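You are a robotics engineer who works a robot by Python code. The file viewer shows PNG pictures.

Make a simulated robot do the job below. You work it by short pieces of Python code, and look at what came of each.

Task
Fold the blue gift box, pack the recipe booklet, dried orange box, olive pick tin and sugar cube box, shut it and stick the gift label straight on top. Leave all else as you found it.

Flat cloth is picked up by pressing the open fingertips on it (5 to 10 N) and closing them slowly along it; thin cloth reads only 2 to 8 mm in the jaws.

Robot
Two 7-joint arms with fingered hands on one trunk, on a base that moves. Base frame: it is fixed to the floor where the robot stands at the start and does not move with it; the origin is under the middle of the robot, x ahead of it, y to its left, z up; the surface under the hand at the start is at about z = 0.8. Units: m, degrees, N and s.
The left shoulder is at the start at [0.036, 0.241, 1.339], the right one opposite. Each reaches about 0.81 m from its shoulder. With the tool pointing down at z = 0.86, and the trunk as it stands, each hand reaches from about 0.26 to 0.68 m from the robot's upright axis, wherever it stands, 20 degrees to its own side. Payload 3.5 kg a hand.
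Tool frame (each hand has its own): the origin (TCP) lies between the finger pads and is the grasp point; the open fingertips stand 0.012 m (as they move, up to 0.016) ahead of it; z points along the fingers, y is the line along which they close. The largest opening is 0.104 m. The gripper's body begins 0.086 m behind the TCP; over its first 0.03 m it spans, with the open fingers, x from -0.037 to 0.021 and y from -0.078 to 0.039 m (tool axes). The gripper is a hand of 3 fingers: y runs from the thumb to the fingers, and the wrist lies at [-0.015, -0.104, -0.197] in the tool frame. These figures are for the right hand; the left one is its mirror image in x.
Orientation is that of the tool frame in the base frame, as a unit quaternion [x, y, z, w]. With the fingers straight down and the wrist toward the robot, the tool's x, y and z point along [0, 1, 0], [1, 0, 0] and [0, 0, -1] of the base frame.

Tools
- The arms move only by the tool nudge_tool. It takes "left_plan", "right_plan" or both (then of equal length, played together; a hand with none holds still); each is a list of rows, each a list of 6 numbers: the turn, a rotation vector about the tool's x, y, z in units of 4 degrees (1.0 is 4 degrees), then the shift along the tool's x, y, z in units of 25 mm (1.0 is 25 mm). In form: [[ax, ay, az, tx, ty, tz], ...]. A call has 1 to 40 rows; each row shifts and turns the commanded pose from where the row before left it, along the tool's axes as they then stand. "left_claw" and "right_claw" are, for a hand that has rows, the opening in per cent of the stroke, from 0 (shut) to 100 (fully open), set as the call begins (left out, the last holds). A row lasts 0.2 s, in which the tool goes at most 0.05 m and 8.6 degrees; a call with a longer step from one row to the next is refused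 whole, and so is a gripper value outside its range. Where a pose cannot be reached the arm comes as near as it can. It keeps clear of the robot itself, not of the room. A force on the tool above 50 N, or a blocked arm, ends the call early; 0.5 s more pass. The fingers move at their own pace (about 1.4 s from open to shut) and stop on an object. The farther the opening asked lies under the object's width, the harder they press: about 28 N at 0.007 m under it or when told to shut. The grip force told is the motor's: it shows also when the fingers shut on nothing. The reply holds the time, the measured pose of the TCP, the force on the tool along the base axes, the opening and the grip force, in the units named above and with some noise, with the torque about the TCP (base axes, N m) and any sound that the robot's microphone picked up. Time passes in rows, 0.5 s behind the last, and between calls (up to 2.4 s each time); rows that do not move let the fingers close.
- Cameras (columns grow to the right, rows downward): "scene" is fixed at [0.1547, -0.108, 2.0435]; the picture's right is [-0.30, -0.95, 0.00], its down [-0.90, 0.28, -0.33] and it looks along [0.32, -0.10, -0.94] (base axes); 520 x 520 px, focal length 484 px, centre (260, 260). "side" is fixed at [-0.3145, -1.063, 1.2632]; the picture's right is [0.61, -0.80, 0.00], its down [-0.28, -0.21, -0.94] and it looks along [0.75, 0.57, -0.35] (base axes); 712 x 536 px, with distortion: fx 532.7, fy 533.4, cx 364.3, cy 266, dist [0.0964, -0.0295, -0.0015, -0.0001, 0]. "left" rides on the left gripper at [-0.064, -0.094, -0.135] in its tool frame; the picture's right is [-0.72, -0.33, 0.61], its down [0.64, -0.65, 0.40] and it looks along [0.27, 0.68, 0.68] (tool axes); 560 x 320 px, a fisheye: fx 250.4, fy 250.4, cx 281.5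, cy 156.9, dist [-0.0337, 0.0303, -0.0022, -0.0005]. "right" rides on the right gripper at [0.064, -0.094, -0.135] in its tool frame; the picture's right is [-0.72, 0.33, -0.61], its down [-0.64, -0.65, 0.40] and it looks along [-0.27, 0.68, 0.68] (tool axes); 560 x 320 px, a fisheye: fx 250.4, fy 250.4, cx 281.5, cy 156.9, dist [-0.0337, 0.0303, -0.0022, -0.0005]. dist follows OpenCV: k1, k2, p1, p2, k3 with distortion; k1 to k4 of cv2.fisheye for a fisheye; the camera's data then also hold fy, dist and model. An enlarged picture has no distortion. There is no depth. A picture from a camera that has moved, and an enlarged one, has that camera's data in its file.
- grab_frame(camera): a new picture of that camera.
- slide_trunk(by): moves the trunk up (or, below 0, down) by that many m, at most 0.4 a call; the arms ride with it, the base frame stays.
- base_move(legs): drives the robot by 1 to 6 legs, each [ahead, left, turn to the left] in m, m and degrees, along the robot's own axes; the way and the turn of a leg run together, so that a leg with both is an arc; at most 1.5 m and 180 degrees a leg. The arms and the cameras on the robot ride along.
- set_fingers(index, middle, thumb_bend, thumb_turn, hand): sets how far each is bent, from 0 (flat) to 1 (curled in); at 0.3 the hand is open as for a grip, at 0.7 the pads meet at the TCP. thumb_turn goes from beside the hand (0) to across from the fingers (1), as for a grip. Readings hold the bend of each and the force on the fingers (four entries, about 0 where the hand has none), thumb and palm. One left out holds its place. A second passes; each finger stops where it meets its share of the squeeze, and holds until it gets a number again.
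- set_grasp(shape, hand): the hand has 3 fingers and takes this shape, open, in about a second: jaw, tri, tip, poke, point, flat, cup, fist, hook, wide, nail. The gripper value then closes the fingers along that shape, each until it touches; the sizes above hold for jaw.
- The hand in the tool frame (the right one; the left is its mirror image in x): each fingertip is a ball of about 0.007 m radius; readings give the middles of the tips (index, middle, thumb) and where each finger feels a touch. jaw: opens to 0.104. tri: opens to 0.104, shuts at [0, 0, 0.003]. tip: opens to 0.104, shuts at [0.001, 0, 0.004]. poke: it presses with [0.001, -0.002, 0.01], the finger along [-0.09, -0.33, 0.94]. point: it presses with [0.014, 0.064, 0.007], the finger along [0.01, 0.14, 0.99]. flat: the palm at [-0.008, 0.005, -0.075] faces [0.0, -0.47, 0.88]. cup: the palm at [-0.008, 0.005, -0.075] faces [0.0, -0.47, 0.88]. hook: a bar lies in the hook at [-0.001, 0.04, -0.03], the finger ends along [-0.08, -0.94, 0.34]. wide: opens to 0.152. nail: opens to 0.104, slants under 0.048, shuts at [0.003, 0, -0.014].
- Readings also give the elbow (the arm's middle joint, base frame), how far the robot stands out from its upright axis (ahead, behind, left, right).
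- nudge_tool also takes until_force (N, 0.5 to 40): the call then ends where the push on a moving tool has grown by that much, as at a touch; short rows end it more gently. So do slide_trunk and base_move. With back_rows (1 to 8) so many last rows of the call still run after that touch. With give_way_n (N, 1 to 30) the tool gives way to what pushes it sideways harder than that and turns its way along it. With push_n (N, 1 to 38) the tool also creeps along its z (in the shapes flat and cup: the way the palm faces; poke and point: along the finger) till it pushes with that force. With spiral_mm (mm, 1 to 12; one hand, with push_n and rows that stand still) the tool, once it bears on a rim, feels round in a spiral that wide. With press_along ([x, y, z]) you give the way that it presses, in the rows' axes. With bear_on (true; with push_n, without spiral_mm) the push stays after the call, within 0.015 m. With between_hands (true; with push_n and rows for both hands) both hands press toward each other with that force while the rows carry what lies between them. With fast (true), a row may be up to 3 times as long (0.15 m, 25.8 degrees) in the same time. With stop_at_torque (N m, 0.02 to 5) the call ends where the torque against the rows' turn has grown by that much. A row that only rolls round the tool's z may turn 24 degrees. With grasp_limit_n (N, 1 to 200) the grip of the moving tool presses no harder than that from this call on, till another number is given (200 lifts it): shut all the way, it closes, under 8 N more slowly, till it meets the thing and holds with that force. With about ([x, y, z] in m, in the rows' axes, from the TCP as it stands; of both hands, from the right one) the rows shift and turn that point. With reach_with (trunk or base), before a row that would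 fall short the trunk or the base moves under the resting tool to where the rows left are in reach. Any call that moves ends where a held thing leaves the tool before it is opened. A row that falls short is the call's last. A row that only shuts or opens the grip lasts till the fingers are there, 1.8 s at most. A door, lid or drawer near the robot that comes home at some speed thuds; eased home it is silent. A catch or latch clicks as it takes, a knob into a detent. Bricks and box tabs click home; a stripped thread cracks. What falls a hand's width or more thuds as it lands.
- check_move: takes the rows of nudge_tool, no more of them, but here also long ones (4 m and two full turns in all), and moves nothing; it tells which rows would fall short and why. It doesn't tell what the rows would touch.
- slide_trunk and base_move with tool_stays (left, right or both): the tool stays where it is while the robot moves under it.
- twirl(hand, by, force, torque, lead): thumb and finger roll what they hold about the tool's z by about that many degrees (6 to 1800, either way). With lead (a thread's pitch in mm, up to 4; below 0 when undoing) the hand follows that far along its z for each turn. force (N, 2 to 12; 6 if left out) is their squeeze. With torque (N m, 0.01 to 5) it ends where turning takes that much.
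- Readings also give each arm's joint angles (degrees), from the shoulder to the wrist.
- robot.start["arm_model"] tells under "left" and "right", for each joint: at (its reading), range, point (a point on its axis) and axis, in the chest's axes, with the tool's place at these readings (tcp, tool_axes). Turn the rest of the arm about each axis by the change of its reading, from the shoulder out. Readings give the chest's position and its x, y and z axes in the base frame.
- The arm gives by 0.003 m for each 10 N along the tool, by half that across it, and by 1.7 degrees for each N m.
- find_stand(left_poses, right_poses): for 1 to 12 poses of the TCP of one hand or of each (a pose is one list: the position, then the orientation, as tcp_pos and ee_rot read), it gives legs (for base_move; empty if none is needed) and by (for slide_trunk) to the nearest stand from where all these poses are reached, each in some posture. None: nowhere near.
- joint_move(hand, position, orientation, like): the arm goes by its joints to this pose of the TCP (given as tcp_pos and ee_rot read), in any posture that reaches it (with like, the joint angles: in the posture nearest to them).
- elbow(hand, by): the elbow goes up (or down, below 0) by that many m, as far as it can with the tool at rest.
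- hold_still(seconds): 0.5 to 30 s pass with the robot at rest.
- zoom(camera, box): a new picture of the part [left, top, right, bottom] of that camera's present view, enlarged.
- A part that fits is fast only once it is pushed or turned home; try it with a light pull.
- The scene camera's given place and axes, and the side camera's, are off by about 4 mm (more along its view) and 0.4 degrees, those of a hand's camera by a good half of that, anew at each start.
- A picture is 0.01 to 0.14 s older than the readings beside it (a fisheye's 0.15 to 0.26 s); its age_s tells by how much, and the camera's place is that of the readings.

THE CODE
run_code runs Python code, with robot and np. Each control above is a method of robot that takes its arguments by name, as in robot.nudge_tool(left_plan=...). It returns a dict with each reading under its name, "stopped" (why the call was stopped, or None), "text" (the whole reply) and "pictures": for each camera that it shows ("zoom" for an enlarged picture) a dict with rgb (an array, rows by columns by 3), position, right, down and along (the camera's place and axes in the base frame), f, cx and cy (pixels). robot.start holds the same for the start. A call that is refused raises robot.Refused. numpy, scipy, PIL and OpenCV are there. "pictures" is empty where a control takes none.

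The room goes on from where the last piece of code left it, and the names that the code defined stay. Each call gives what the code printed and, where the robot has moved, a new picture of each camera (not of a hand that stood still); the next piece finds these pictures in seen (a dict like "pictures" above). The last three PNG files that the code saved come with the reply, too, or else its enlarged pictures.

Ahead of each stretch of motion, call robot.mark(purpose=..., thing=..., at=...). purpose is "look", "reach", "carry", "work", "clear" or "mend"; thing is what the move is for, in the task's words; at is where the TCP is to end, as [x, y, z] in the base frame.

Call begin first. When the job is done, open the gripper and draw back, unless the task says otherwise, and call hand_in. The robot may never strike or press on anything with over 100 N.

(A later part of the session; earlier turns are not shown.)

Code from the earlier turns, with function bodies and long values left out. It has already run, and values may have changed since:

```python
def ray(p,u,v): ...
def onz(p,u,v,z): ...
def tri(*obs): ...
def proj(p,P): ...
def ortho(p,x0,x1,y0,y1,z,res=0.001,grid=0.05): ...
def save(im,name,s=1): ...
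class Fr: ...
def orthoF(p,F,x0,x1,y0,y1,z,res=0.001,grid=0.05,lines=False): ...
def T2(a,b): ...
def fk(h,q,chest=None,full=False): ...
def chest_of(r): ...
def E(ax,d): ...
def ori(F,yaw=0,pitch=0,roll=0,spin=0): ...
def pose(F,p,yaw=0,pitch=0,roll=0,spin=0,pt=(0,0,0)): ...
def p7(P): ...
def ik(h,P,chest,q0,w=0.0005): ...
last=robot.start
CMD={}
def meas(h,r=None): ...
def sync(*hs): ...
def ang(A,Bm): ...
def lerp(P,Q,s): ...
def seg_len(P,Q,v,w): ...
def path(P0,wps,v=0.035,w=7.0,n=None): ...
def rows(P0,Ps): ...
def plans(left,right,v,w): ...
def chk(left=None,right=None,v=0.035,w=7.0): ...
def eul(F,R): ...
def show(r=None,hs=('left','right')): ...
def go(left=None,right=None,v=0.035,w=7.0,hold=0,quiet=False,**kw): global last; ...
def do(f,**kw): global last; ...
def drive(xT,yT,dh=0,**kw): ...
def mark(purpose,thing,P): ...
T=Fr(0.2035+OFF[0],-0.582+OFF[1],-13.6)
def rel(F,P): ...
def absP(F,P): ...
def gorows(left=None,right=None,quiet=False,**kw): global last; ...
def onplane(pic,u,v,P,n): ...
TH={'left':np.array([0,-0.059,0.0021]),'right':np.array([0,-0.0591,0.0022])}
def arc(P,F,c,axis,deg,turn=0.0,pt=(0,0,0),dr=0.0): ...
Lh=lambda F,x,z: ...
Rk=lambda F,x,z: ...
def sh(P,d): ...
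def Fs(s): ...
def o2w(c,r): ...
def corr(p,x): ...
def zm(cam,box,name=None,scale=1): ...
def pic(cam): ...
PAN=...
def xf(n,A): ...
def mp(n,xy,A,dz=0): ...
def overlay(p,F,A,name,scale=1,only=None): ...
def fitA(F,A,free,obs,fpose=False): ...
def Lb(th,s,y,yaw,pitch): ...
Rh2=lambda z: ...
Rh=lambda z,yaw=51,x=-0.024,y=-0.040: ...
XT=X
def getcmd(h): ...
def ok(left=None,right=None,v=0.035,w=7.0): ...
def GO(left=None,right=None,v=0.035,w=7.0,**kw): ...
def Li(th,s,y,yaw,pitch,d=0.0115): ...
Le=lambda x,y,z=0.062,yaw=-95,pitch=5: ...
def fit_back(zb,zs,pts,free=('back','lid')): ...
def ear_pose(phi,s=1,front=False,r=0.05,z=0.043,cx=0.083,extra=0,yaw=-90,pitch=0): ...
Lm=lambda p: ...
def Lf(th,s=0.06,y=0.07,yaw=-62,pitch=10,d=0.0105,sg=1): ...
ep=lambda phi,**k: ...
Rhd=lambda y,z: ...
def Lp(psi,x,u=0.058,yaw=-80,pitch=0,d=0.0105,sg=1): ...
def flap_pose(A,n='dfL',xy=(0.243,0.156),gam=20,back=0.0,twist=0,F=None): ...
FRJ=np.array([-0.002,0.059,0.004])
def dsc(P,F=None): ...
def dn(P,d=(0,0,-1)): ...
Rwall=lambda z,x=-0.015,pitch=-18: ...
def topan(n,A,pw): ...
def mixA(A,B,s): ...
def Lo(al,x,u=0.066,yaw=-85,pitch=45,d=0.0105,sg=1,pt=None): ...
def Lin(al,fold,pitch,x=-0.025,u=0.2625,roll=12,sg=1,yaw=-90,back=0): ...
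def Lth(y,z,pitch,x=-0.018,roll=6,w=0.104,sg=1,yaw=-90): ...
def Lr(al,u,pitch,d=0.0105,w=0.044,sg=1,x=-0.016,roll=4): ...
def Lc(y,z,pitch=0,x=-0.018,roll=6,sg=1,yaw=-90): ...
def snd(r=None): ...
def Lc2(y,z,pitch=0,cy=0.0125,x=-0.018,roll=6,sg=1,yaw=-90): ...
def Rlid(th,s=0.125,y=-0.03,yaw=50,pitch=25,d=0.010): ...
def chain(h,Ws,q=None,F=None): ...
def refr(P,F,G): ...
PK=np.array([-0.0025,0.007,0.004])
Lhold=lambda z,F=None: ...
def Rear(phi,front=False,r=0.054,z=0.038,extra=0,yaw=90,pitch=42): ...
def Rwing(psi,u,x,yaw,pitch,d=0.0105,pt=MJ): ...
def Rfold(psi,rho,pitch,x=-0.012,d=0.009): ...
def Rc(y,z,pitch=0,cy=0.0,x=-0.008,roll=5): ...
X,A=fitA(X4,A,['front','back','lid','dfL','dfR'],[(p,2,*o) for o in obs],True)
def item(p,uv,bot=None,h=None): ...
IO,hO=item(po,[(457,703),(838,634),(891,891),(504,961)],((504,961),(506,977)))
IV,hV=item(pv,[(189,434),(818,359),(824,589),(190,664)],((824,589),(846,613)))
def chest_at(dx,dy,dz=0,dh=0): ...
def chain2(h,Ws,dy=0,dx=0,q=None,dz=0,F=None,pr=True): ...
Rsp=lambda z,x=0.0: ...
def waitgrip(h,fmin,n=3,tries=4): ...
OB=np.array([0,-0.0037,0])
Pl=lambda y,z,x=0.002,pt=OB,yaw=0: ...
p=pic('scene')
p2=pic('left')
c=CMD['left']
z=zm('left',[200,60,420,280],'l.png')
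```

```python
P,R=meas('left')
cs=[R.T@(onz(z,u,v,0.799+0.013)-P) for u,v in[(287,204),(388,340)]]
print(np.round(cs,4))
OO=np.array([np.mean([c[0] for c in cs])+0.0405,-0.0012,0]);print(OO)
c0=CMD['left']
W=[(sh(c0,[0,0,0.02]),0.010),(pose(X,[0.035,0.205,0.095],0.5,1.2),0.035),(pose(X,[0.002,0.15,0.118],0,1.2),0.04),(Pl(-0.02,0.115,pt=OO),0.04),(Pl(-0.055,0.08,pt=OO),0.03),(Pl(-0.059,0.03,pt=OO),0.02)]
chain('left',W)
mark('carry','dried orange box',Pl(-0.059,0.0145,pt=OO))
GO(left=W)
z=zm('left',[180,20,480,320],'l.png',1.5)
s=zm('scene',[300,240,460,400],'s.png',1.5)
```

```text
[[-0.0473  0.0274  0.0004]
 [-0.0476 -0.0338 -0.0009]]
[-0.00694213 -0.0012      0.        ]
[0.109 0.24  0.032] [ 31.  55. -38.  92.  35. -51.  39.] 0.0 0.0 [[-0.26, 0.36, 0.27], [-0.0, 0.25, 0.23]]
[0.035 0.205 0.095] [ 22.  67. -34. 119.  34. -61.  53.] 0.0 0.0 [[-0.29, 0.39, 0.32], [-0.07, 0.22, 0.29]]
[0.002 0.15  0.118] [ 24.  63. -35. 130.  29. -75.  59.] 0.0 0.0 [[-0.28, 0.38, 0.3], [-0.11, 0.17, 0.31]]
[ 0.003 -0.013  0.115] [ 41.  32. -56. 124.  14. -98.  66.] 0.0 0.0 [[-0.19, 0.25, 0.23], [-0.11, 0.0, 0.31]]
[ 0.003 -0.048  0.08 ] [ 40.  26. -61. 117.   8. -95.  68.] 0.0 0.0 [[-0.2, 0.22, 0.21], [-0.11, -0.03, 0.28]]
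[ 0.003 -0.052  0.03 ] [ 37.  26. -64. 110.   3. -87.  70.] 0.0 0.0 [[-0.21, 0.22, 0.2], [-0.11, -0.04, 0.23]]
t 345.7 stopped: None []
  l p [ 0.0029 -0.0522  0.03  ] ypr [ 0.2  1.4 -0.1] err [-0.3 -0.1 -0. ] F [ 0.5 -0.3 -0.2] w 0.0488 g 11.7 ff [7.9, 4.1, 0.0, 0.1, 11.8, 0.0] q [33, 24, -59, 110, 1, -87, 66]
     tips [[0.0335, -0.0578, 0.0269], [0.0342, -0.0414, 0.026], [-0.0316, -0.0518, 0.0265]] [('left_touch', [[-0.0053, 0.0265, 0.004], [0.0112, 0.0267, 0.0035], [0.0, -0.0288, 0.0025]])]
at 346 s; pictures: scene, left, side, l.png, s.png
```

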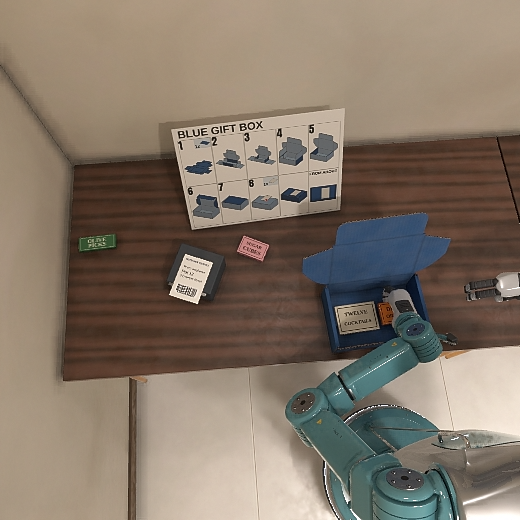

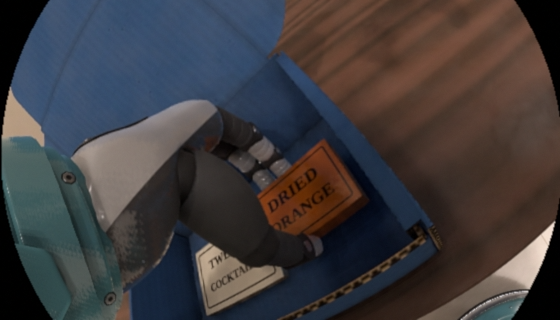

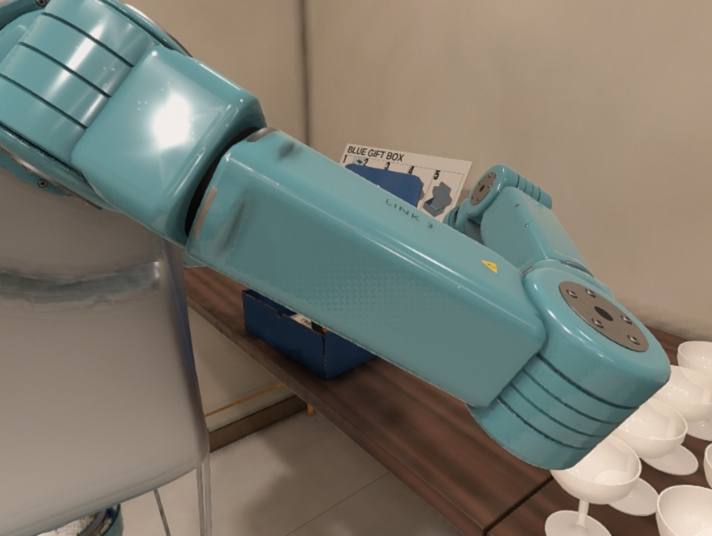

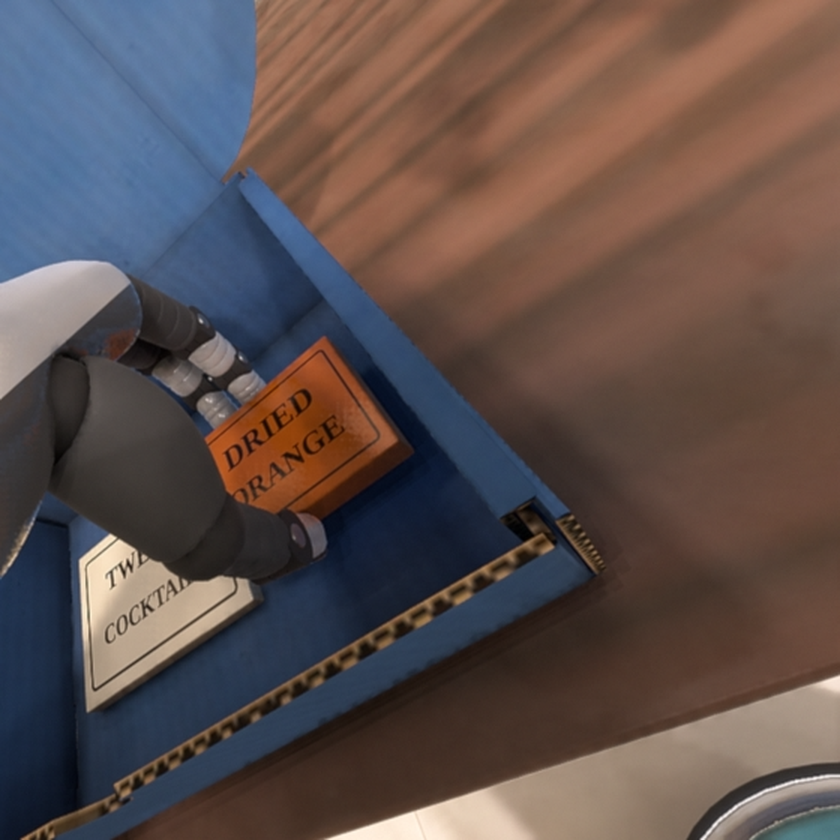

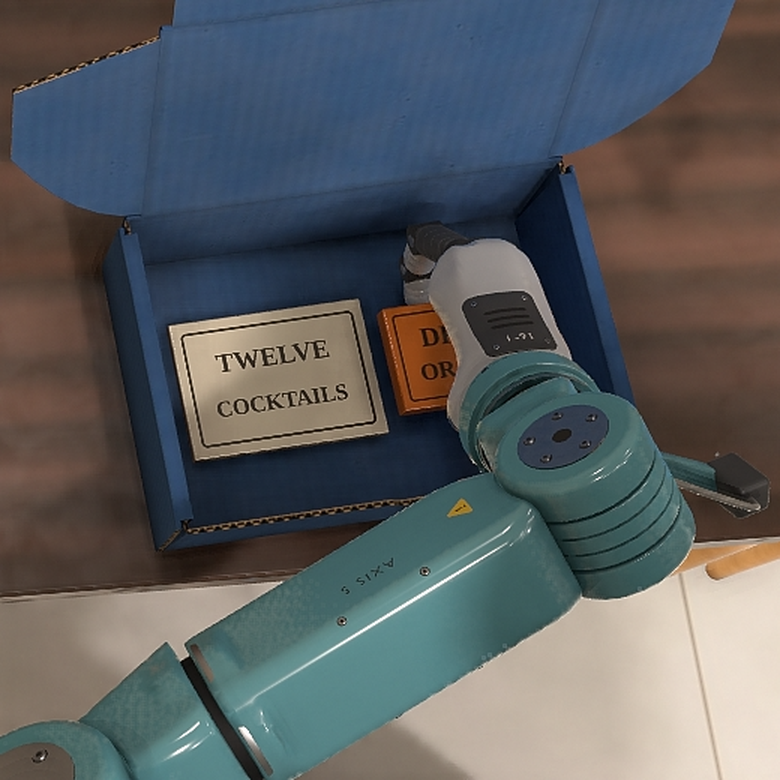

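```python
f=lambda u,v,zz:X.l(onz(s,u/1.5,v/1.5,0.8+zz)).round(4)
print('booklet right',f(359,298,0.010),f(388,431,0.010),'left',f(168,325,0.010),f(194,460,0.010))
print('orange left top',f(383,308,0.031),f(406,412,0.031),'bottom',f(377,313,0.018),f(399,415,0.018))
g=lambda u,v,zz:X.l(onz(z,u/1.5,v/1.5,0.8+zz)).round(4)
print('hand: orange right',g(326,336,0.030),g(413,452,0.030),'booklet',g(262,596,0.010),g(88,712,0.010),'wall inner top',g(240,183,0.082),g(502,518,0.082))
```

```text
booklet right [ 0.0407 -0.0153  0.01  ] [-0.0332 -0.0147  0.01  ] left [0.0408 0.0909 0.01  ] [-0.0337  0.0914  0.01  ]
orange left top [ 0.0289 -0.0211  0.031 ] [-0.028  -0.0205  0.031 ] bottom [ 0.0294 -0.0209  0.018 ] [-0.0269 -0.0202  0.018 ]
hand: orange right [ 0.0294 -0.0993  0.03  ] [-0.0316 -0.0999  0.03  ] booklet [-0.0336 -0.0188  0.01  ] [-0.0323  0.0877  0.01  ] wall inner top [ 0.0711 -0.1139  0.082 ] [-0.0736 -0.1113  0.082 ]
at 346 s; pictures: none, as the robot has not moved
```

```python
GO(left=[(Pl(-0.0565,0.0142,pt=OO),0.006)],until_force=4)
c=CMD['left']
up=Pl(-0.04,0.112,pt=OO)
mark('clear','dried orange box',up)
gorows(left=[c]*2,left_claw=66)
print(last['stands out'] if 'stands out' in last else [k for k in last if 'stand' in k])
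s=zm('scene',[70,215,130,275],'s.png',1.5)
print({k:last[k] for k in last if 'stand' in k or 'trunk' in k or 'chest' in k or 'robot' in k})
Po=pose(IV,[0,-0.010,0.0115],0,1.3);Ph=pose(IV,[0,-0.010,0.08],0,1.3)
for dy,dx,dz in [(0.36,0,0),(0.44,0,0),(0.5,0,0),(0.36,0.05,0),(0.42,0.05,0),(0.42,0.05,-0.05),(0.5,0.05,0)]:
    print(dy,dx,dz);chain2('left',[pose(XT,[0.15,0.3+dy,0.15],0,1.3),Ph,Po],dy,dx,q=np.array([30,55,-37,92,35,-52,38.]),dz=dz)
```

```text
t 347.3 stopped: stopped in row 3 (left hand): the force on the tool changed by as much as was asked; the commanded pose now lies on the row's line, as far along as the tool got []
  l p [ 0.0038 -0.0492  0.0164] ypr [ 0.2  1.4 -0.1] err [0. 0. 0.] F [ 0.3 -0.   0.5] w 0.0488 g 11.8 ff [8.0, 4.2, 0.0, 0.1, 12.2, 0.0] q [32, 24, -59, 108, 0, -84, 66]
     tips [[0.0344, -0.0548, 0.0133], [0.0351, -0.0384, 0.0124], [-0.0307, -0.0488, 0.0129]] [('left_touch', [[-0.0058, 0.0259, 0.0048], [0.0104, 0.0264, 0.0039], [-0.0002, -0.0304, 0.003]])]
t 348.8 stopped: None []
  l p [ 0.0038 -0.0491  0.0162] ypr [ 0.2  1.4 -0.1] err [1.  0.9 0.6] F [-1.  -0.2  0.3] w 0.0693 g 0.1 ff [0.0, 0.1, 0.0, 0.0, 0.1, 0.0] q [32, 24, -59, 108, 0, -84, 66]
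     tips [[0.0446, -0.0544, 0.0128], [0.0449, -0.0374, 0.0132], [-0.0393, -0.0496, 0.0123]] []
[0.517, 0.24, 0.41, 0.508]
{'trunk travel left (down, up)': [-0.333, 0.421], 'robot x, y, heading': [-0.1348, -0.4977, -14.4], 'stands out': [0.517, 0.24, 0.41, 0.508], 'chest position': [-0.1038, -0.5114, 1.2383], 'chest axes': [[0.964, -0.2454, -0.1022], [0.2467, 0.9691, 0.0], [0.099, -0.0252, 0.9948]]}
0.36 0 0
   [0.15 0.66 0.15] [ 42.  53. -37. 109.  39. -74.  40.] 0.0 0.0 [[-0.18, 0.83, 0.29], [0.04, 0.68, 0.34]]
   [0.324 0.858 0.08 ] [ 73.  29. -42.  11.  66. -37. -26.] 0.0232 5.2 [[-0.06, 0.73, 0.35], [0.18, 0.85, 0.27]]
   [0.324 0.858 0.011] [ 66.  28. -42.  11.  69. -28. -28.] 0.0404 7.5 [[-0.07, 0.72, 0.32], [0.16, 0.83, 0.21]]
0.44 0 0
   [0.15 0.74 0.15] [ 42.  53. -37. 109.  39. -74.  40.] 0.0 0.0 [[-0.18, 0.91, 0.29], [0.04, 0.76, 0.34]]
   [0.324 0.858 0.08 ] [ 75.  23. -52.  11.  68. -38. -16.] 0.0053 1.2 [[-0.05, 0.78, 0.35], [0.21, 0.86, 0.27]]
   [0.324 0.858 0.011] [ 68.  22. -52.  11.  69. -29. -16.] 0.021 4.0 [[-0.06, 0.77, 0.32], [0.18, 0.85, 0.21]]
0.5 0 0
   [0.15 0.8  0.15] [ 42.  53. -37. 109.  39. -74.  40.] 0.0 0.0 [[-0.18, 0.97, 0.29], [0.04, 0.82, 0.34]]
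   [0.324 0.858 0.08 ] [ 68.  22. -40.  29.  44. -46.   2.] 0.0 0.0 [[-0.06, 0.84, 0.32], [0.21, 0.87, 0.27]]
   [0.324 0.858 0.011] [ 67.  16. -34.  11.  45. -31.  -9.] 0.0108 2.1 [[-0.05, 0.81, 0.32], [0.2, 0.86, 0.21]]
0.36 0.05 0
   [0.15 0.66 0.15] [ 35.  60. -35. 121.  38. -74.  47.] 0.0 0.0 [[-0.17, 0.85, 0.3], [0.04, 0.68, 0.34]]
   [0.324 0.858 0.08 ] [ 65.  35. -29.  26.  56. -47. -22.] 0.0 0.0 [[-0.04, 0.76, 0.33], [0.21, 0.87, 0.27]]
   [0.324 0.858 0.011] [ 64.  29. -26.  11.  61. -35. -34.] 0.0115 2.4 [[-0.03, 0.74, 0.32], [0.2, 0.86, 0.21]]
0.42 0.05 0
   [0.15 0.72 0.15] [ 35.  60. -35. 121.  38. -74.  47.] 0.0 0.0 [[-0.17, 0.91, 0.3], [0.04, 0.74, 0.34]]
   [0.324 0.858 0.08 ] [ 58.  38. -36.  48.  50. -50.   0.] 0.0 0.0 [[-0.06, 0.83, 0.3], [0.21, 0.87, 0.27]]
   [0.324 0.858 0.011] [ 59.  29. -35.  27.  54. -38. -13.] 0.0 0.0 [[-0.04, 0.79, 0.29], [0.21, 0.87, 0.21]]
0.42 0.05 -0.05
   [0.15 0.72 0.15] [ 41.  61. -33. 123.  45. -81.  46.] 0.0 0.0 [[-0.16, 0.92, 0.27], [0.04, 0.74, 0.34]]
   [0.324 0.858 0.08 ] [ 60.  41. -37.  55.  50. -57.   4.] 0.0 0.0 [[-0.06, 0.85, 0.27], [0.21, 0.87, 0.27]]
   [0.324 0.858 0.011] [ 57.  36. -37.  44.  51. -47.  -2.] 0.0 0.0 [[-0.06, 0.83, 0.25], [0.21, 0.87, 0.21]]
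0.5 0.05 0
   [0.15 0.8  0.15] [ 35.  60. -35. 121.  38. -74.  47.] 0.0 0.0 [[-0.17, 0.99, 0.3], [0.04, 0.82, 0.34]]
   [0.324 0.858 0.08 ] [ 55.  36. -41.  61.  41. -54.  18.] 0.0 0.0 [[-0.06, 0.9, 0.29], [0.21, 0.87, 0.27]]
   [0.324 0.858 0.011] [ 53.  30. -42.  47.  41. -43.  13.] 0.0 0.0 [[-0.06, 0.88, 0.27], [0.21, 0.87, 0.21]]
at 349 s; pictures: scene, left, side, s.png
```

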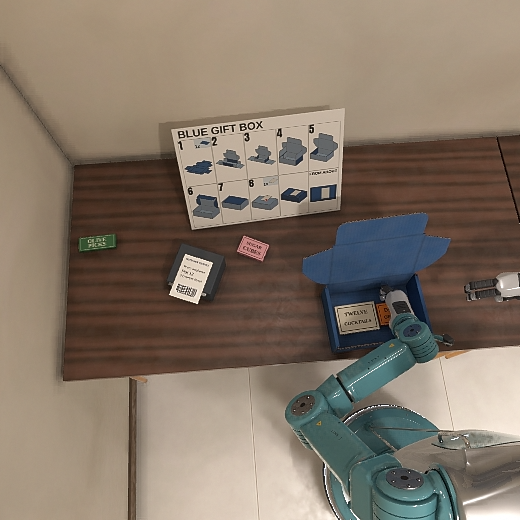

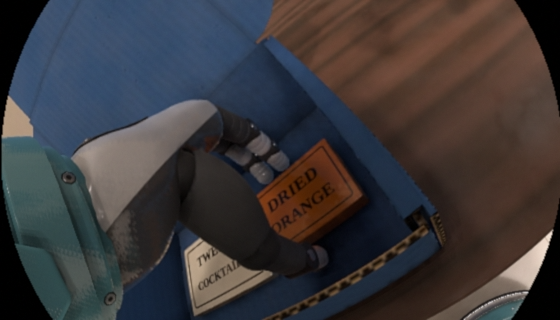

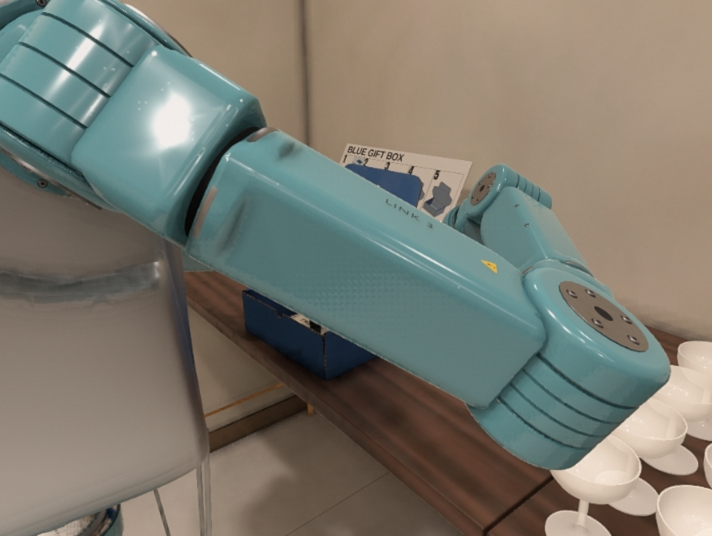

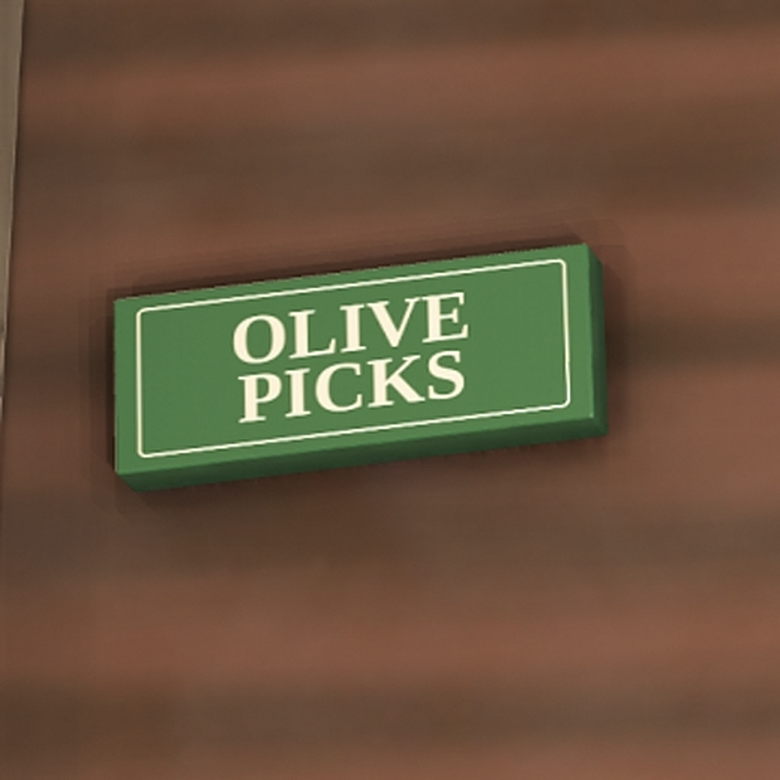

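```python
IV2,h=item(s,[(114*2/1.5,298*2/1.5),(585*2/1.5,242*2/1.5),(591*2/1.5,417*2/1.5),(114*2/1.5,472*2/1.5)],h=0.013)
print(XT.l(IV.w([0,0,0])),IV.deg-XT.deg)
p=pic('scene')
for uv in [(147,330),(127,760),(255,752),(995,275)]: print(uv,XT.l(onz(p,uv[0]/2,uv[1]/2,0.8)).round(3))
for uv in [(258,760),(258,1030),(272,1030)]: print('floor',uv,XT.l(onz(p,uv[0]/2,uv[1]/2,0.0)).round(3))
for uv in [(790,808),(650,920),(700,838),(880,850)]:
    print('base',uv,[XT.l(onz(p,uv[0]/2,uv[1]/2,zz)).round(3) for zz in (0.1,0.25)])
x,y,hd=last['robot x, y, heading'];print(XT.l([x,y,0.8]),hd-XT.deg)
s2=zm('scene',[60,300,300,520],'s.png',1.5)
s3=zm('side',[100,250,420,536],'sd.png',1.5)
for dy,dx,dz in [(0.38,0.06,0),(0.40,0.06,0),(0.40,0.04,-0.05),(0.38,0.04,-0.08)]:
    print(dy,dx,dz);chain2('left',[pose(XT,[0.15,0.2+dy,0.15],0,1.3),Ph,Po],dy,dx,q=np.array([30,55,-37,92,35,-52,38.]),dz=dz)
```

```text
XT [0.3234 0.8678 0.012 ] yaw 2.8 size 0.1003 0.0402 h 0.013
[0.32382558 0.86782884 0.        ] 2.943796353541062
(147, 330) [0.581 0.949 0.   ]
(127, 760) [-0.042  0.944  0.   ]
(255, 752) [-0.045  0.782  0.   ]
(995, 275) [ 0.578 -0.327  0.   ]
floor (258, 760) [ 0.034  0.982 -0.8  ]
floor (258, 1030) [-0.469  0.976 -0.8  ]
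floor (272, 1030) [-0.471  0.95  -0.8  ]
base (790, 808) [array([-0.148, -0.076, -0.7  ]), array([-0.152, -0.036, -0.55 ])]
base (650, 920) [array([-0.328,  0.22 , -0.7  ]), array([-0.318,  0.238, -0.55 ])]
base (700, 838) [array([-0.19 ,  0.106, -0.7  ]), array([-0.19 ,  0.133, -0.55 ])]
base (880, 850) [array([-0.238, -0.236, -0.7  ]), array([-0.235, -0.183, -0.55 ])]
[-0.38158863  0.01067032  0.        ] -1.1000000000000014
0.38 0.06 0
   [0.15 0.58 0.15] [ 41.  44. -44. 125.  27. -90.  55.] 0.0 0.0 [[-0.11, 0.82, 0.26], [0.04, 0.6, 0.34]]
   [0.324 0.858 0.08 ] [ 57.  39. -31.  43.  53. -50.  -9.] 0.0 0.0 [[-0.06, 0.8, 0.3], [0.21, 0.87, 0.27]]
   [0.324 0.858 0.011] [ 65.  28. -29.  11.  62. -36. -33.] 0.0008 0.2 [[-0.02, 0.75, 0.32], [0.21, 0.87, 0.21]]
0.4 0.06 0
   [0.15 0.6  0.15] [ 41.  44. -44. 125.  27. -90.  55.] 0.0 0.0 [[-0.11, 0.84, 0.26], [0.04, 0.62, 0.34]]
   [0.324 0.858 0.08 ] [ 56.  39. -33.  49.  51. -51.  -3.] 0.0 0.0 [[-0.06, 0.82, 0.3], [0.21, 0.87, 0.27]]
   [0.324 0.858 0.011] [ 57.  32. -32.  29.  55. -39. -16.] 0.0 0.0 [[-0.04, 0.79, 0.29], [0.21, 0.87, 0.21]]
0.4 0.04 -0.05
   [0.15 0.6  0.15] [ 50.  41. -42. 123.  33. -96.  52.] 0.0 0.0 [[-0.1, 0.83, 0.23], [0.04, 0.62, 0.34]]
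   [0.324 0.858 0.08 ] [ 63.  38. -32.  45.  50. -56.  -5.] 0.0 0.0 [[-0.06, 0.81, 0.27], [0.21, 0.87, 0.27]]
   [0.324 0.858 0.011] [ 63.  32. -32.  30.  52. -45. -14.] 0.0 0.0 [[-0.05, 0.79, 0.26], [0.21, 0.87, 0.21]]
0.38 0.04 -0.08
   [0.15 0.58 0.15] [ 54.  41. -42. 123.  37. -99.  53.] 0.0 0.0 [[-0.09, 0.81, 0.21], [0.04, 0.6, 0.34]]
   [0.324 0.858 0.08 ] [ 67.  39. -30.  43.  50. -60.  -8.] 0.0 0.0 [[-0.06, 0.8, 0.26], [0.21, 0.87, 0.27]]
   [0.324 0.858 0.011] [ 65.  34. -29.  30.  52. -49. -16.] 0.0 0.0 [[-0.05, 0.78, 0.24], [0.21, 0.87, 0.21]]
at 349 s; pictures: s.png, sd.png
```

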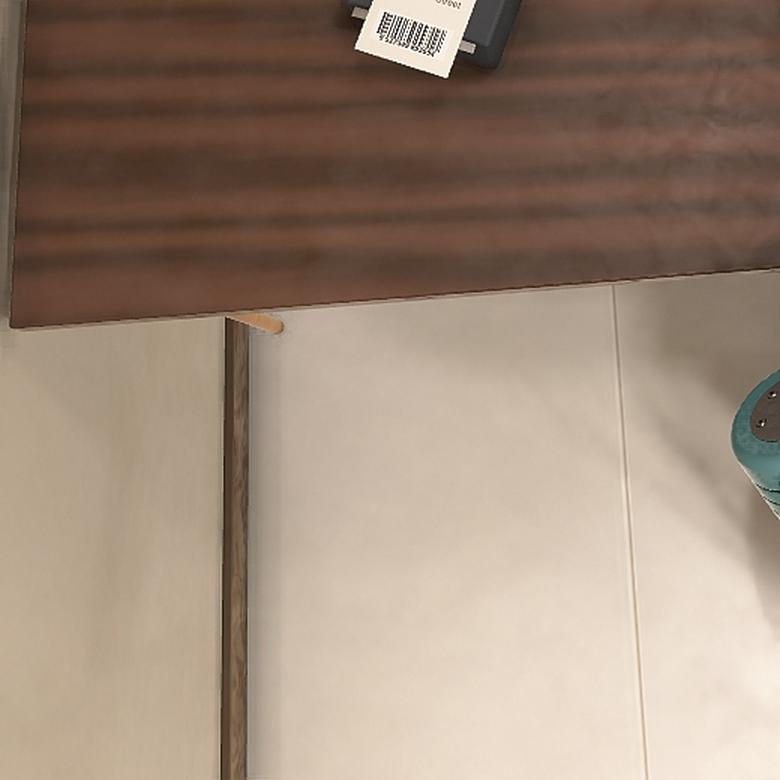

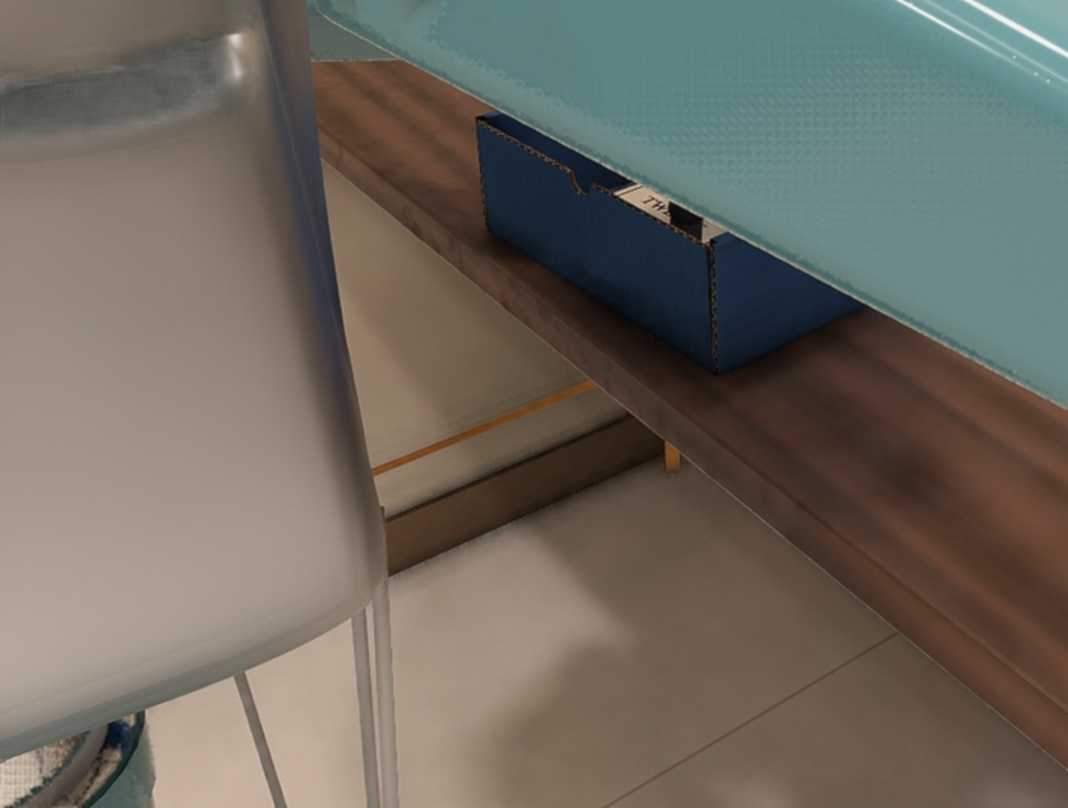

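```python
up=[Pl(-0.05,0.06,pt=OO),pose(X,[0.0,-0.035,0.105],0,1.2),pose(X,[-0.055,0.0,0.13],0,1.2)]
q=chain('left',up,F=XT)
dy,dx=0.38,0.075
P0=sh(up[-1],XT.R@[dx,dy,0])
Wo=[P0,pose(XT,[0.20,0.62,0.135],3,1.3),pose(XT,[0.29,0.78,0.10],3,1.3),pose(IV2,[0,-0.010,0.05],0,1.3),pose(IV2,[0,-0.010,0.0115],0,1.3)]
chain2('left',path(P0,Wo[1:],0.05),dy,dx,q=q)
print('right')
q=None
for k in np.linspace(0,1,6): q=chain2('right',[CMD['right']],dy*k,dx*k,q=q)
print(T.l([*last['robot x, y, heading'][:2],0.8]))
```

```text
[0.063 0.099 0.06 ] [ 35.  25. -57. 115.   4. -91.  64.] 0.0 0.0 [[-0.17, 0.35, 0.2], [-0.05, 0.11, 0.26]]
[0.06  0.107 0.105] [ 37.  26. -54. 122.   8. -99.  62.] 0.0 0.0 [[-0.16, 0.35, 0.21], [-0.05, 0.11, 0.3]]
[0.003 0.138 0.13 ] [  33.   33.  -52.  138.    9. -107.   65.] 0.0 0.0 [[-0.19, 0.39, 0.21], [-0.11, 0.15, 0.33]]
   [0.115 0.549 0.132] [ 34.  38. -47. 133.  15. -99.  61.] 0.0 0.0 [[-0.11, 0.79, 0.22], [0.01, 0.56, 0.33]]
   [0.152 0.58  0.133] [ 36.  41. -42. 126.  21. -92.  56.] 0.0 0.0 [[-0.11, 0.81, 0.24], [0.04, 0.59, 0.33]]
   [0.189 0.611 0.135] [ 38.  44. -39. 119.  26. -86.  51.] 0.0 0.0 [[-0.1, 0.82, 0.25], [0.08, 0.62, 0.33]]
   [0.216 0.649 0.129] [ 39.  46. -37. 111.  30. -79.  45.] 0.0 0.0 [[-0.11, 0.83, 0.26], [0.11, 0.66, 0.32]]
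   [0.24 0.69 0.12] [ 39.  49. -35. 103.  34. -72.  39.] 0.0 0.0 [[-0.11, 0.84, 0.27], [0.13, 0.7, 0.31]]
   [0.263 0.732 0.111] [ 41.  49. -34.  94.  39. -65.  32.] 0.0 0.0 [[-0.11, 0.84, 0.28], [0.15, 0.74, 0.31]]
   [0.286 0.773 0.101] [ 44.  49. -34.  82.  43. -60.  22.] 0.0 0.0 [[-0.1, 0.84, 0.28], [0.18, 0.78, 0.3]]
   [0.304 0.812 0.08 ] [ 46.  46. -34.  69.  48. -54.  12.] 0.0 0.0 [[-0.09, 0.83, 0.28], [0.19, 0.82, 0.27]]
   [0.32  0.85  0.055] [ 51.  42. -33.  50.  54. -48.  -3.] 0.0 0.0 [[-0.06, 0.81, 0.29], [0.21, 0.86, 0.25]]
   [0.324 0.858 0.011] [ 54.  36. -32.  34.  58. -40. -16.] 0.0 0.0 [[-0.04, 0.78, 0.28], [0.21, 0.87, 0.21]]
right
   [ 0.053 -0.09   0.16 ] [ 53.  44. -55. 105.  95. -58. -42.] 0.0 0.0 [[-0.15, -0.43, 0.29], [0.05, -0.24, 0.32]]
   [ 0.053 -0.09   0.16 ] [ 48.  55. -49. 106. 105. -60. -53.] 0.0 0.0 [[-0.18, -0.4, 0.31], [0.05, -0.24, 0.32]]
   [ 0.053 -0.09   0.16 ] [ 42.  65. -44. 104. 116. -63. -66.] 0.0 0.0 [[-0.21, -0.35, 0.33], [0.05, -0.24, 0.32]]
   [ 0.053 -0.09   0.16 ] [ 37.  74. -40.  97. 126. -68. -80.] 0.0 0.0 [[-0.22, -0.29, 0.36], [0.05, -0.24, 0.32]]
   [ 0.053 -0.09   0.16 ] [ 34.  79. -39.  87. 134. -76. -93.] 0.0 0.0 [[-0.22, -0.23, 0.38], [0.05, -0.24, 0.32]]
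   [ 0.053 -0.09   0.16 ] [  35.   79.  -38.   71.  135.  -89. -103.] 0.0 0.0 [[-0.21, -0.15, 0.38], [0.05, -0.24, 0.32]]
[-0.33963085  0.00955651  0.        ]
at 349 s; pictures: none, as the robot has not moved
```

```python
Rr=pose(X,[-0.095,-0.35,0.17],70,15)
chain('right',[Rr],F=XT)
mark('clear','dried orange box',up[-1])
GO(left=[(up[0],0.025),up[1],up[2]],right=[Rr])
s=zm('scene',[300,240,460,400],'s.png',1.5)
print(last['stands out'],XT.l(last['left_elbow']),XT.l(last['right_elbow']))
```

```text
[-0.014 -0.214  0.17 ] [ 36.  75. -44. 122. 109. -45. -50.] 0.0 0.0 [[-0.27, -0.52, 0.36], [-0.04, -0.36, 0.33]]
t 350.4 stopped: None []
  l p [-0.0553 -0.0005  0.1304] ypr [0.  1.4 0. ] err [-0.3 -0.5  0.4] F [ 0.3 -0.7  0.3] w 0.0694 g 0.0 ff [0.0, 0.0, 0.1, 0.1, 0.0, 0.0] q [32, 33, -52, 138, 8, -107, 64]
     tips [[-0.0145, -0.006, 0.127], [-0.0143, 0.011, 0.1274], [-0.0985, -0.0009, 0.1265]] []
  r p [-0.0937 -0.3507  0.1698] ypr [70.3 15.1 -0.2] err [ 1.3 -0.7 -0.2] F [ 0.3  0.2 -0.5] w 0.0645 g 0.1 ff [0.0, 0.0, 0.0, 0.0, 0.0, 0.0] q [36, 74, -44, 122, 109, -46, -50]
     tips [[-0.0869, -0.313, 0.1761], [-0.0704, -0.3188, 0.1757], [-0.1059, -0.3853, 0.1566]] []
[0.455, 0.24, 0.459, 0.598] [-0.18682663  0.38737902  0.2048    ] [-0.27143564 -0.5209476   0.3603    ]
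at 350 s; pictures: scene, right, left, side, s.png
```

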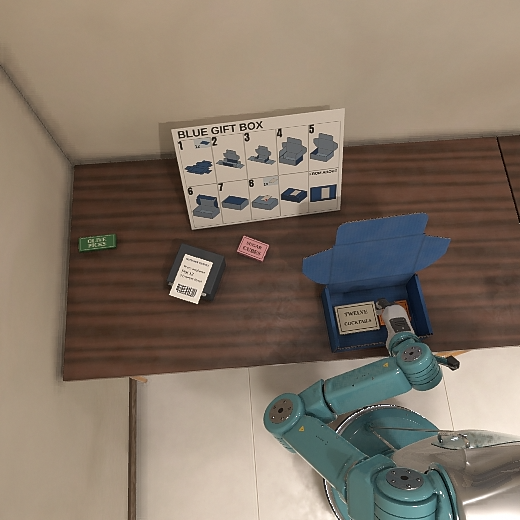

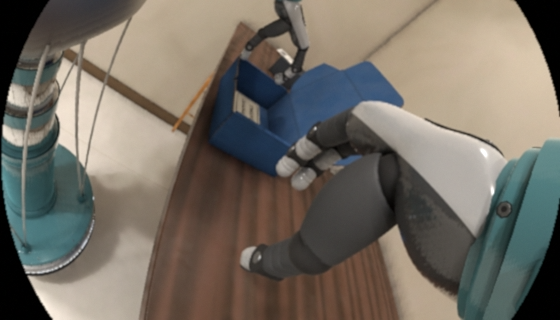

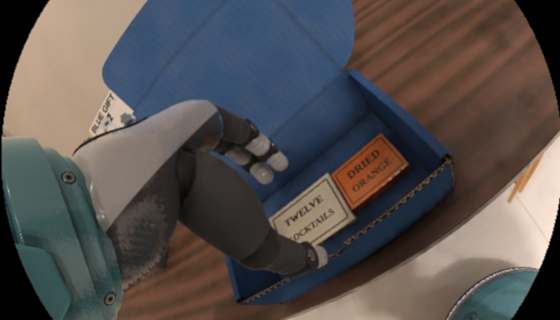

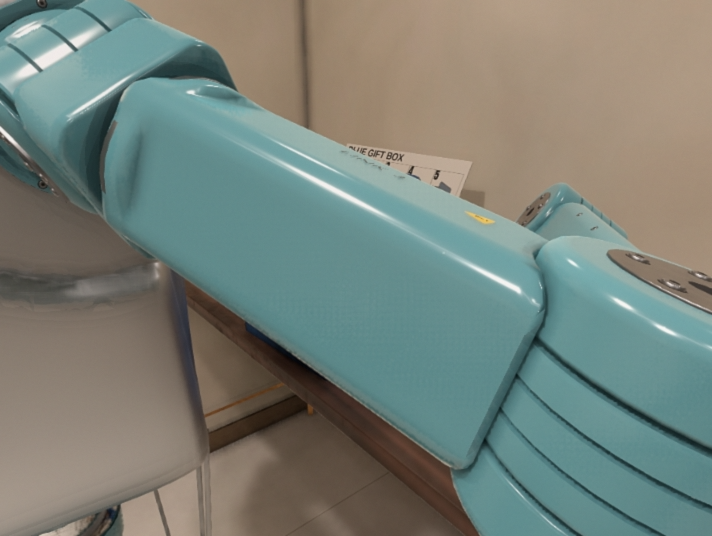

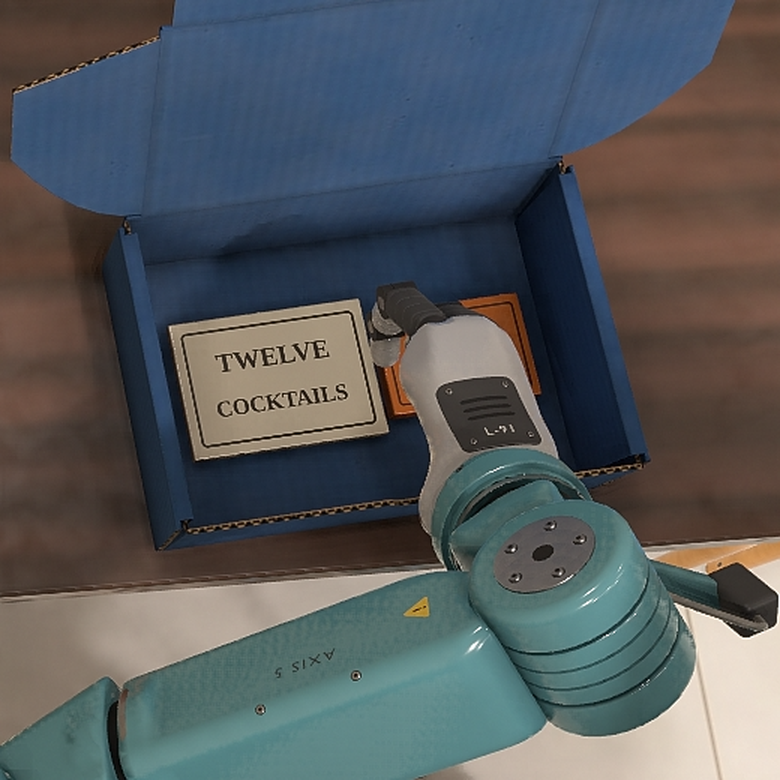

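```python
mark('reach','olive pick tin',Wo[-1])
r=drive(-0.3396+0.075,0.0096+0.38,dh=-1.1)
for h in('left','right'): CMD[h]=getcmd(h)
show();print(last['stands out'])
assert not r['stopped']
q=chain('left',path(CMD['left'],Wo[1:],0.05),F=XT)
print(ok(left=Wo[1:]))
```

```text
base [-0.268  0.384  0.   ] -0.9 None
t 353.0 stopped: None []
  l p [0.0484 0.3686 0.1305] ypr [-0.4  1.3  0.1] err [-0.4  0.2  0. ] F [ 0.2  0.2 -0.9] w 0.0694 g 0.0 ff [0.0, 0.1, 0.0, 0.1, 0.0, 0.0] q [33, 33, -52, 138, 9, -107, 64]
     tips [[0.0891, 0.3628, 0.127], [0.0895, 0.3798, 0.1274], [0.0052, 0.3685, 0.1266]] []
  r p [0.0062 0.0187 0.1702] ypr [69.9 15.  -0.2] err [ 0.5 -0.9  0.2] F [0.1 0.5 0. ] w 0.0645 g 0.1 ff [0.0, 0.1, 0.0, 0.0, 0.1, 0.0] q [36, 74, -44, 122, 109, -46, -50]
     tips [[0.0133, 0.0563, 0.1764], [0.0298, 0.0504, 0.1761], [-0.0063, -0.0159, 0.1571]] []
[0.455, 0.24, 0.458, 0.597]
[0.118 0.545 0.132] [  33.   38.  -46.  133.   15. -100.   61.] 0.0 0.0 [[-0.11, 0.79, 0.22], [0.01, 0.55, 0.33]]
[0.153 0.578 0.133] [ 35.  42. -42. 127.  21. -92.  56.] 0.0 0.0 [[-0.11, 0.81, 0.24], [0.04, 0.59, 0.33]]
[0.189 0.61  0.135] [ 37.  44. -38. 120.  26. -86.  51.] 0.0 0.0 [[-0.1, 0.82, 0.25], [0.08, 0.62, 0.33]]
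[0.216 0.649 0.129] [ 37.  47. -36. 113.  30. -79.  46.] 0.0 0.0 [[-0.11, 0.83, 0.26], [0.11, 0.66, 0.32]]
[0.239 0.69  0.12 ] [ 38.  50. -34. 104.  34. -72.  40.] 0.0 0.0 [[-0.11, 0.84, 0.27], [0.13, 0.7, 0.31]]
[0.263 0.732 0.111] [ 39.  50. -33.  95.  39. -65.  32.] 0.0 0.0 [[-0.11, 0.84, 0.28], [0.15, 0.74, 0.31]]
[0.286 0.773 0.102] [ 42.  50. -33.  83.  43. -60.  23.] 0.0 0.0 [[-0.1, 0.84, 0.28], [0.18, 0.78, 0.3]]
[0.304 0.812 0.08 ] [ 45.  48. -33.  70.  48. -54.  12.] 0.0 0.0 [[-0.09, 0.83, 0.28], [0.19, 0.82, 0.27]]
[0.32  0.85  0.055] [ 50.  43. -32.  52.  54. -48.  -3.] 0.0 0.0 [[-0.06, 0.81, 0.29], [0.21, 0.86, 0.25]]
[0.324 0.858 0.011] [ 52.  37. -32.  37.  58. -41. -15.] 0.0 0.0 [[-0.04, 0.79, 0.28], [0.21, 0.87, 0.21]]
True
at 353 s; pictures: scene, right, left, side
```

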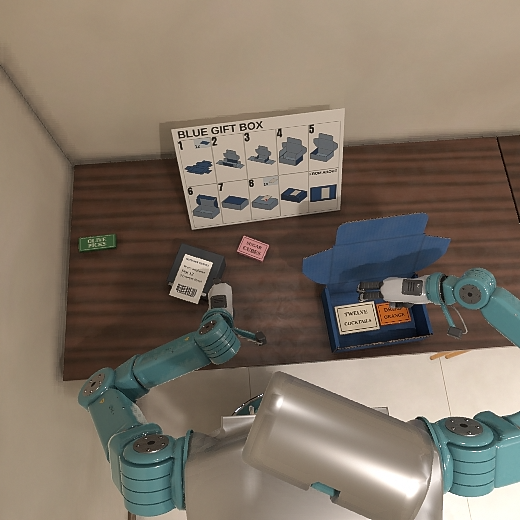

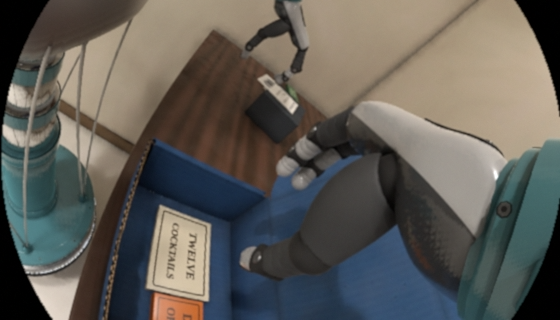

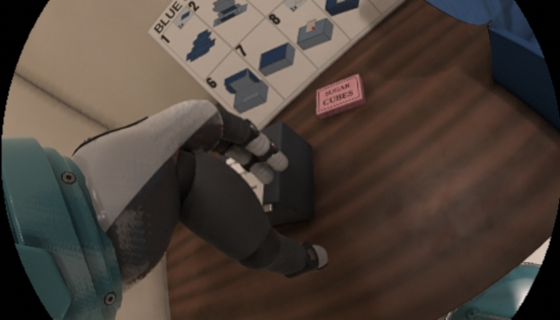

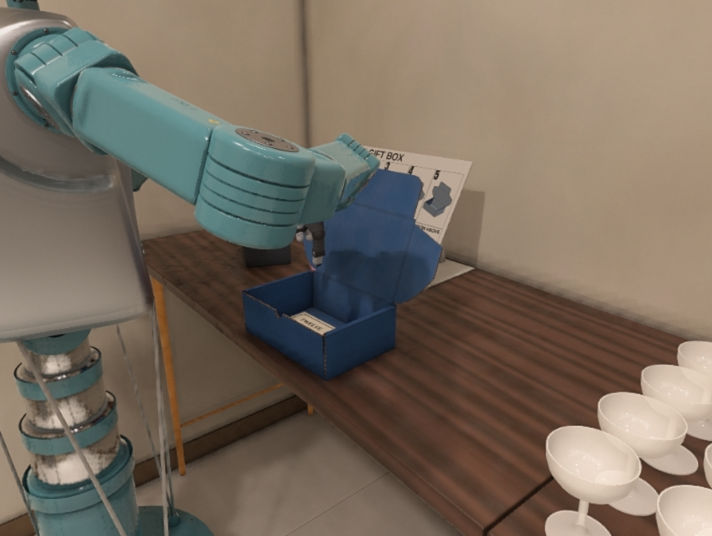

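```python
LAB={}
LAB['r']=zm('right',[235,60,315,145],'a.png',1.5)
LAB['s']=zm('scene',[155,235,235,315],'b.png',1.5)
LAB['box']=zm('side',[230,160,460,390])
LAB['l']=zm('left',[180,90,340,250])
LAB['card']=zm('scene',[245,112,355,222])
GO(left=[Wo[1],Wo[2],(pose(IV2,[0,-0.010,0.04],0,1.3),0.025)],v=0.04)
z=zm('left',[200,60,420,280],'l.png')
print(last['stands out'],XT.l(last['left_elbow']))
```

```text
t 356.1 stopped: None []
  l p [0.3121 0.6971 0.0413] ypr [-1.   1.5 -0. ] err [-0.8  0.1  1.3] F [0.1 0.2 0.4] w 0.0694 g 0.0 ff [0.0, 0.0, 0.0, 0.0, 0.0, 0.0] q [51, 41, -33, 45, 56, -45, -8]
     tips [[0.3528, 0.6909, 0.0379], [0.3534, 0.7079, 0.0383], [0.269, 0.6975, 0.0373]] []
[0.688, 0.24, 0.542, 0.598] [-0.05342051  0.80455828  0.2892    ]
at 356 s; pictures: scene, left, side, a.png, b.png, l.png
```

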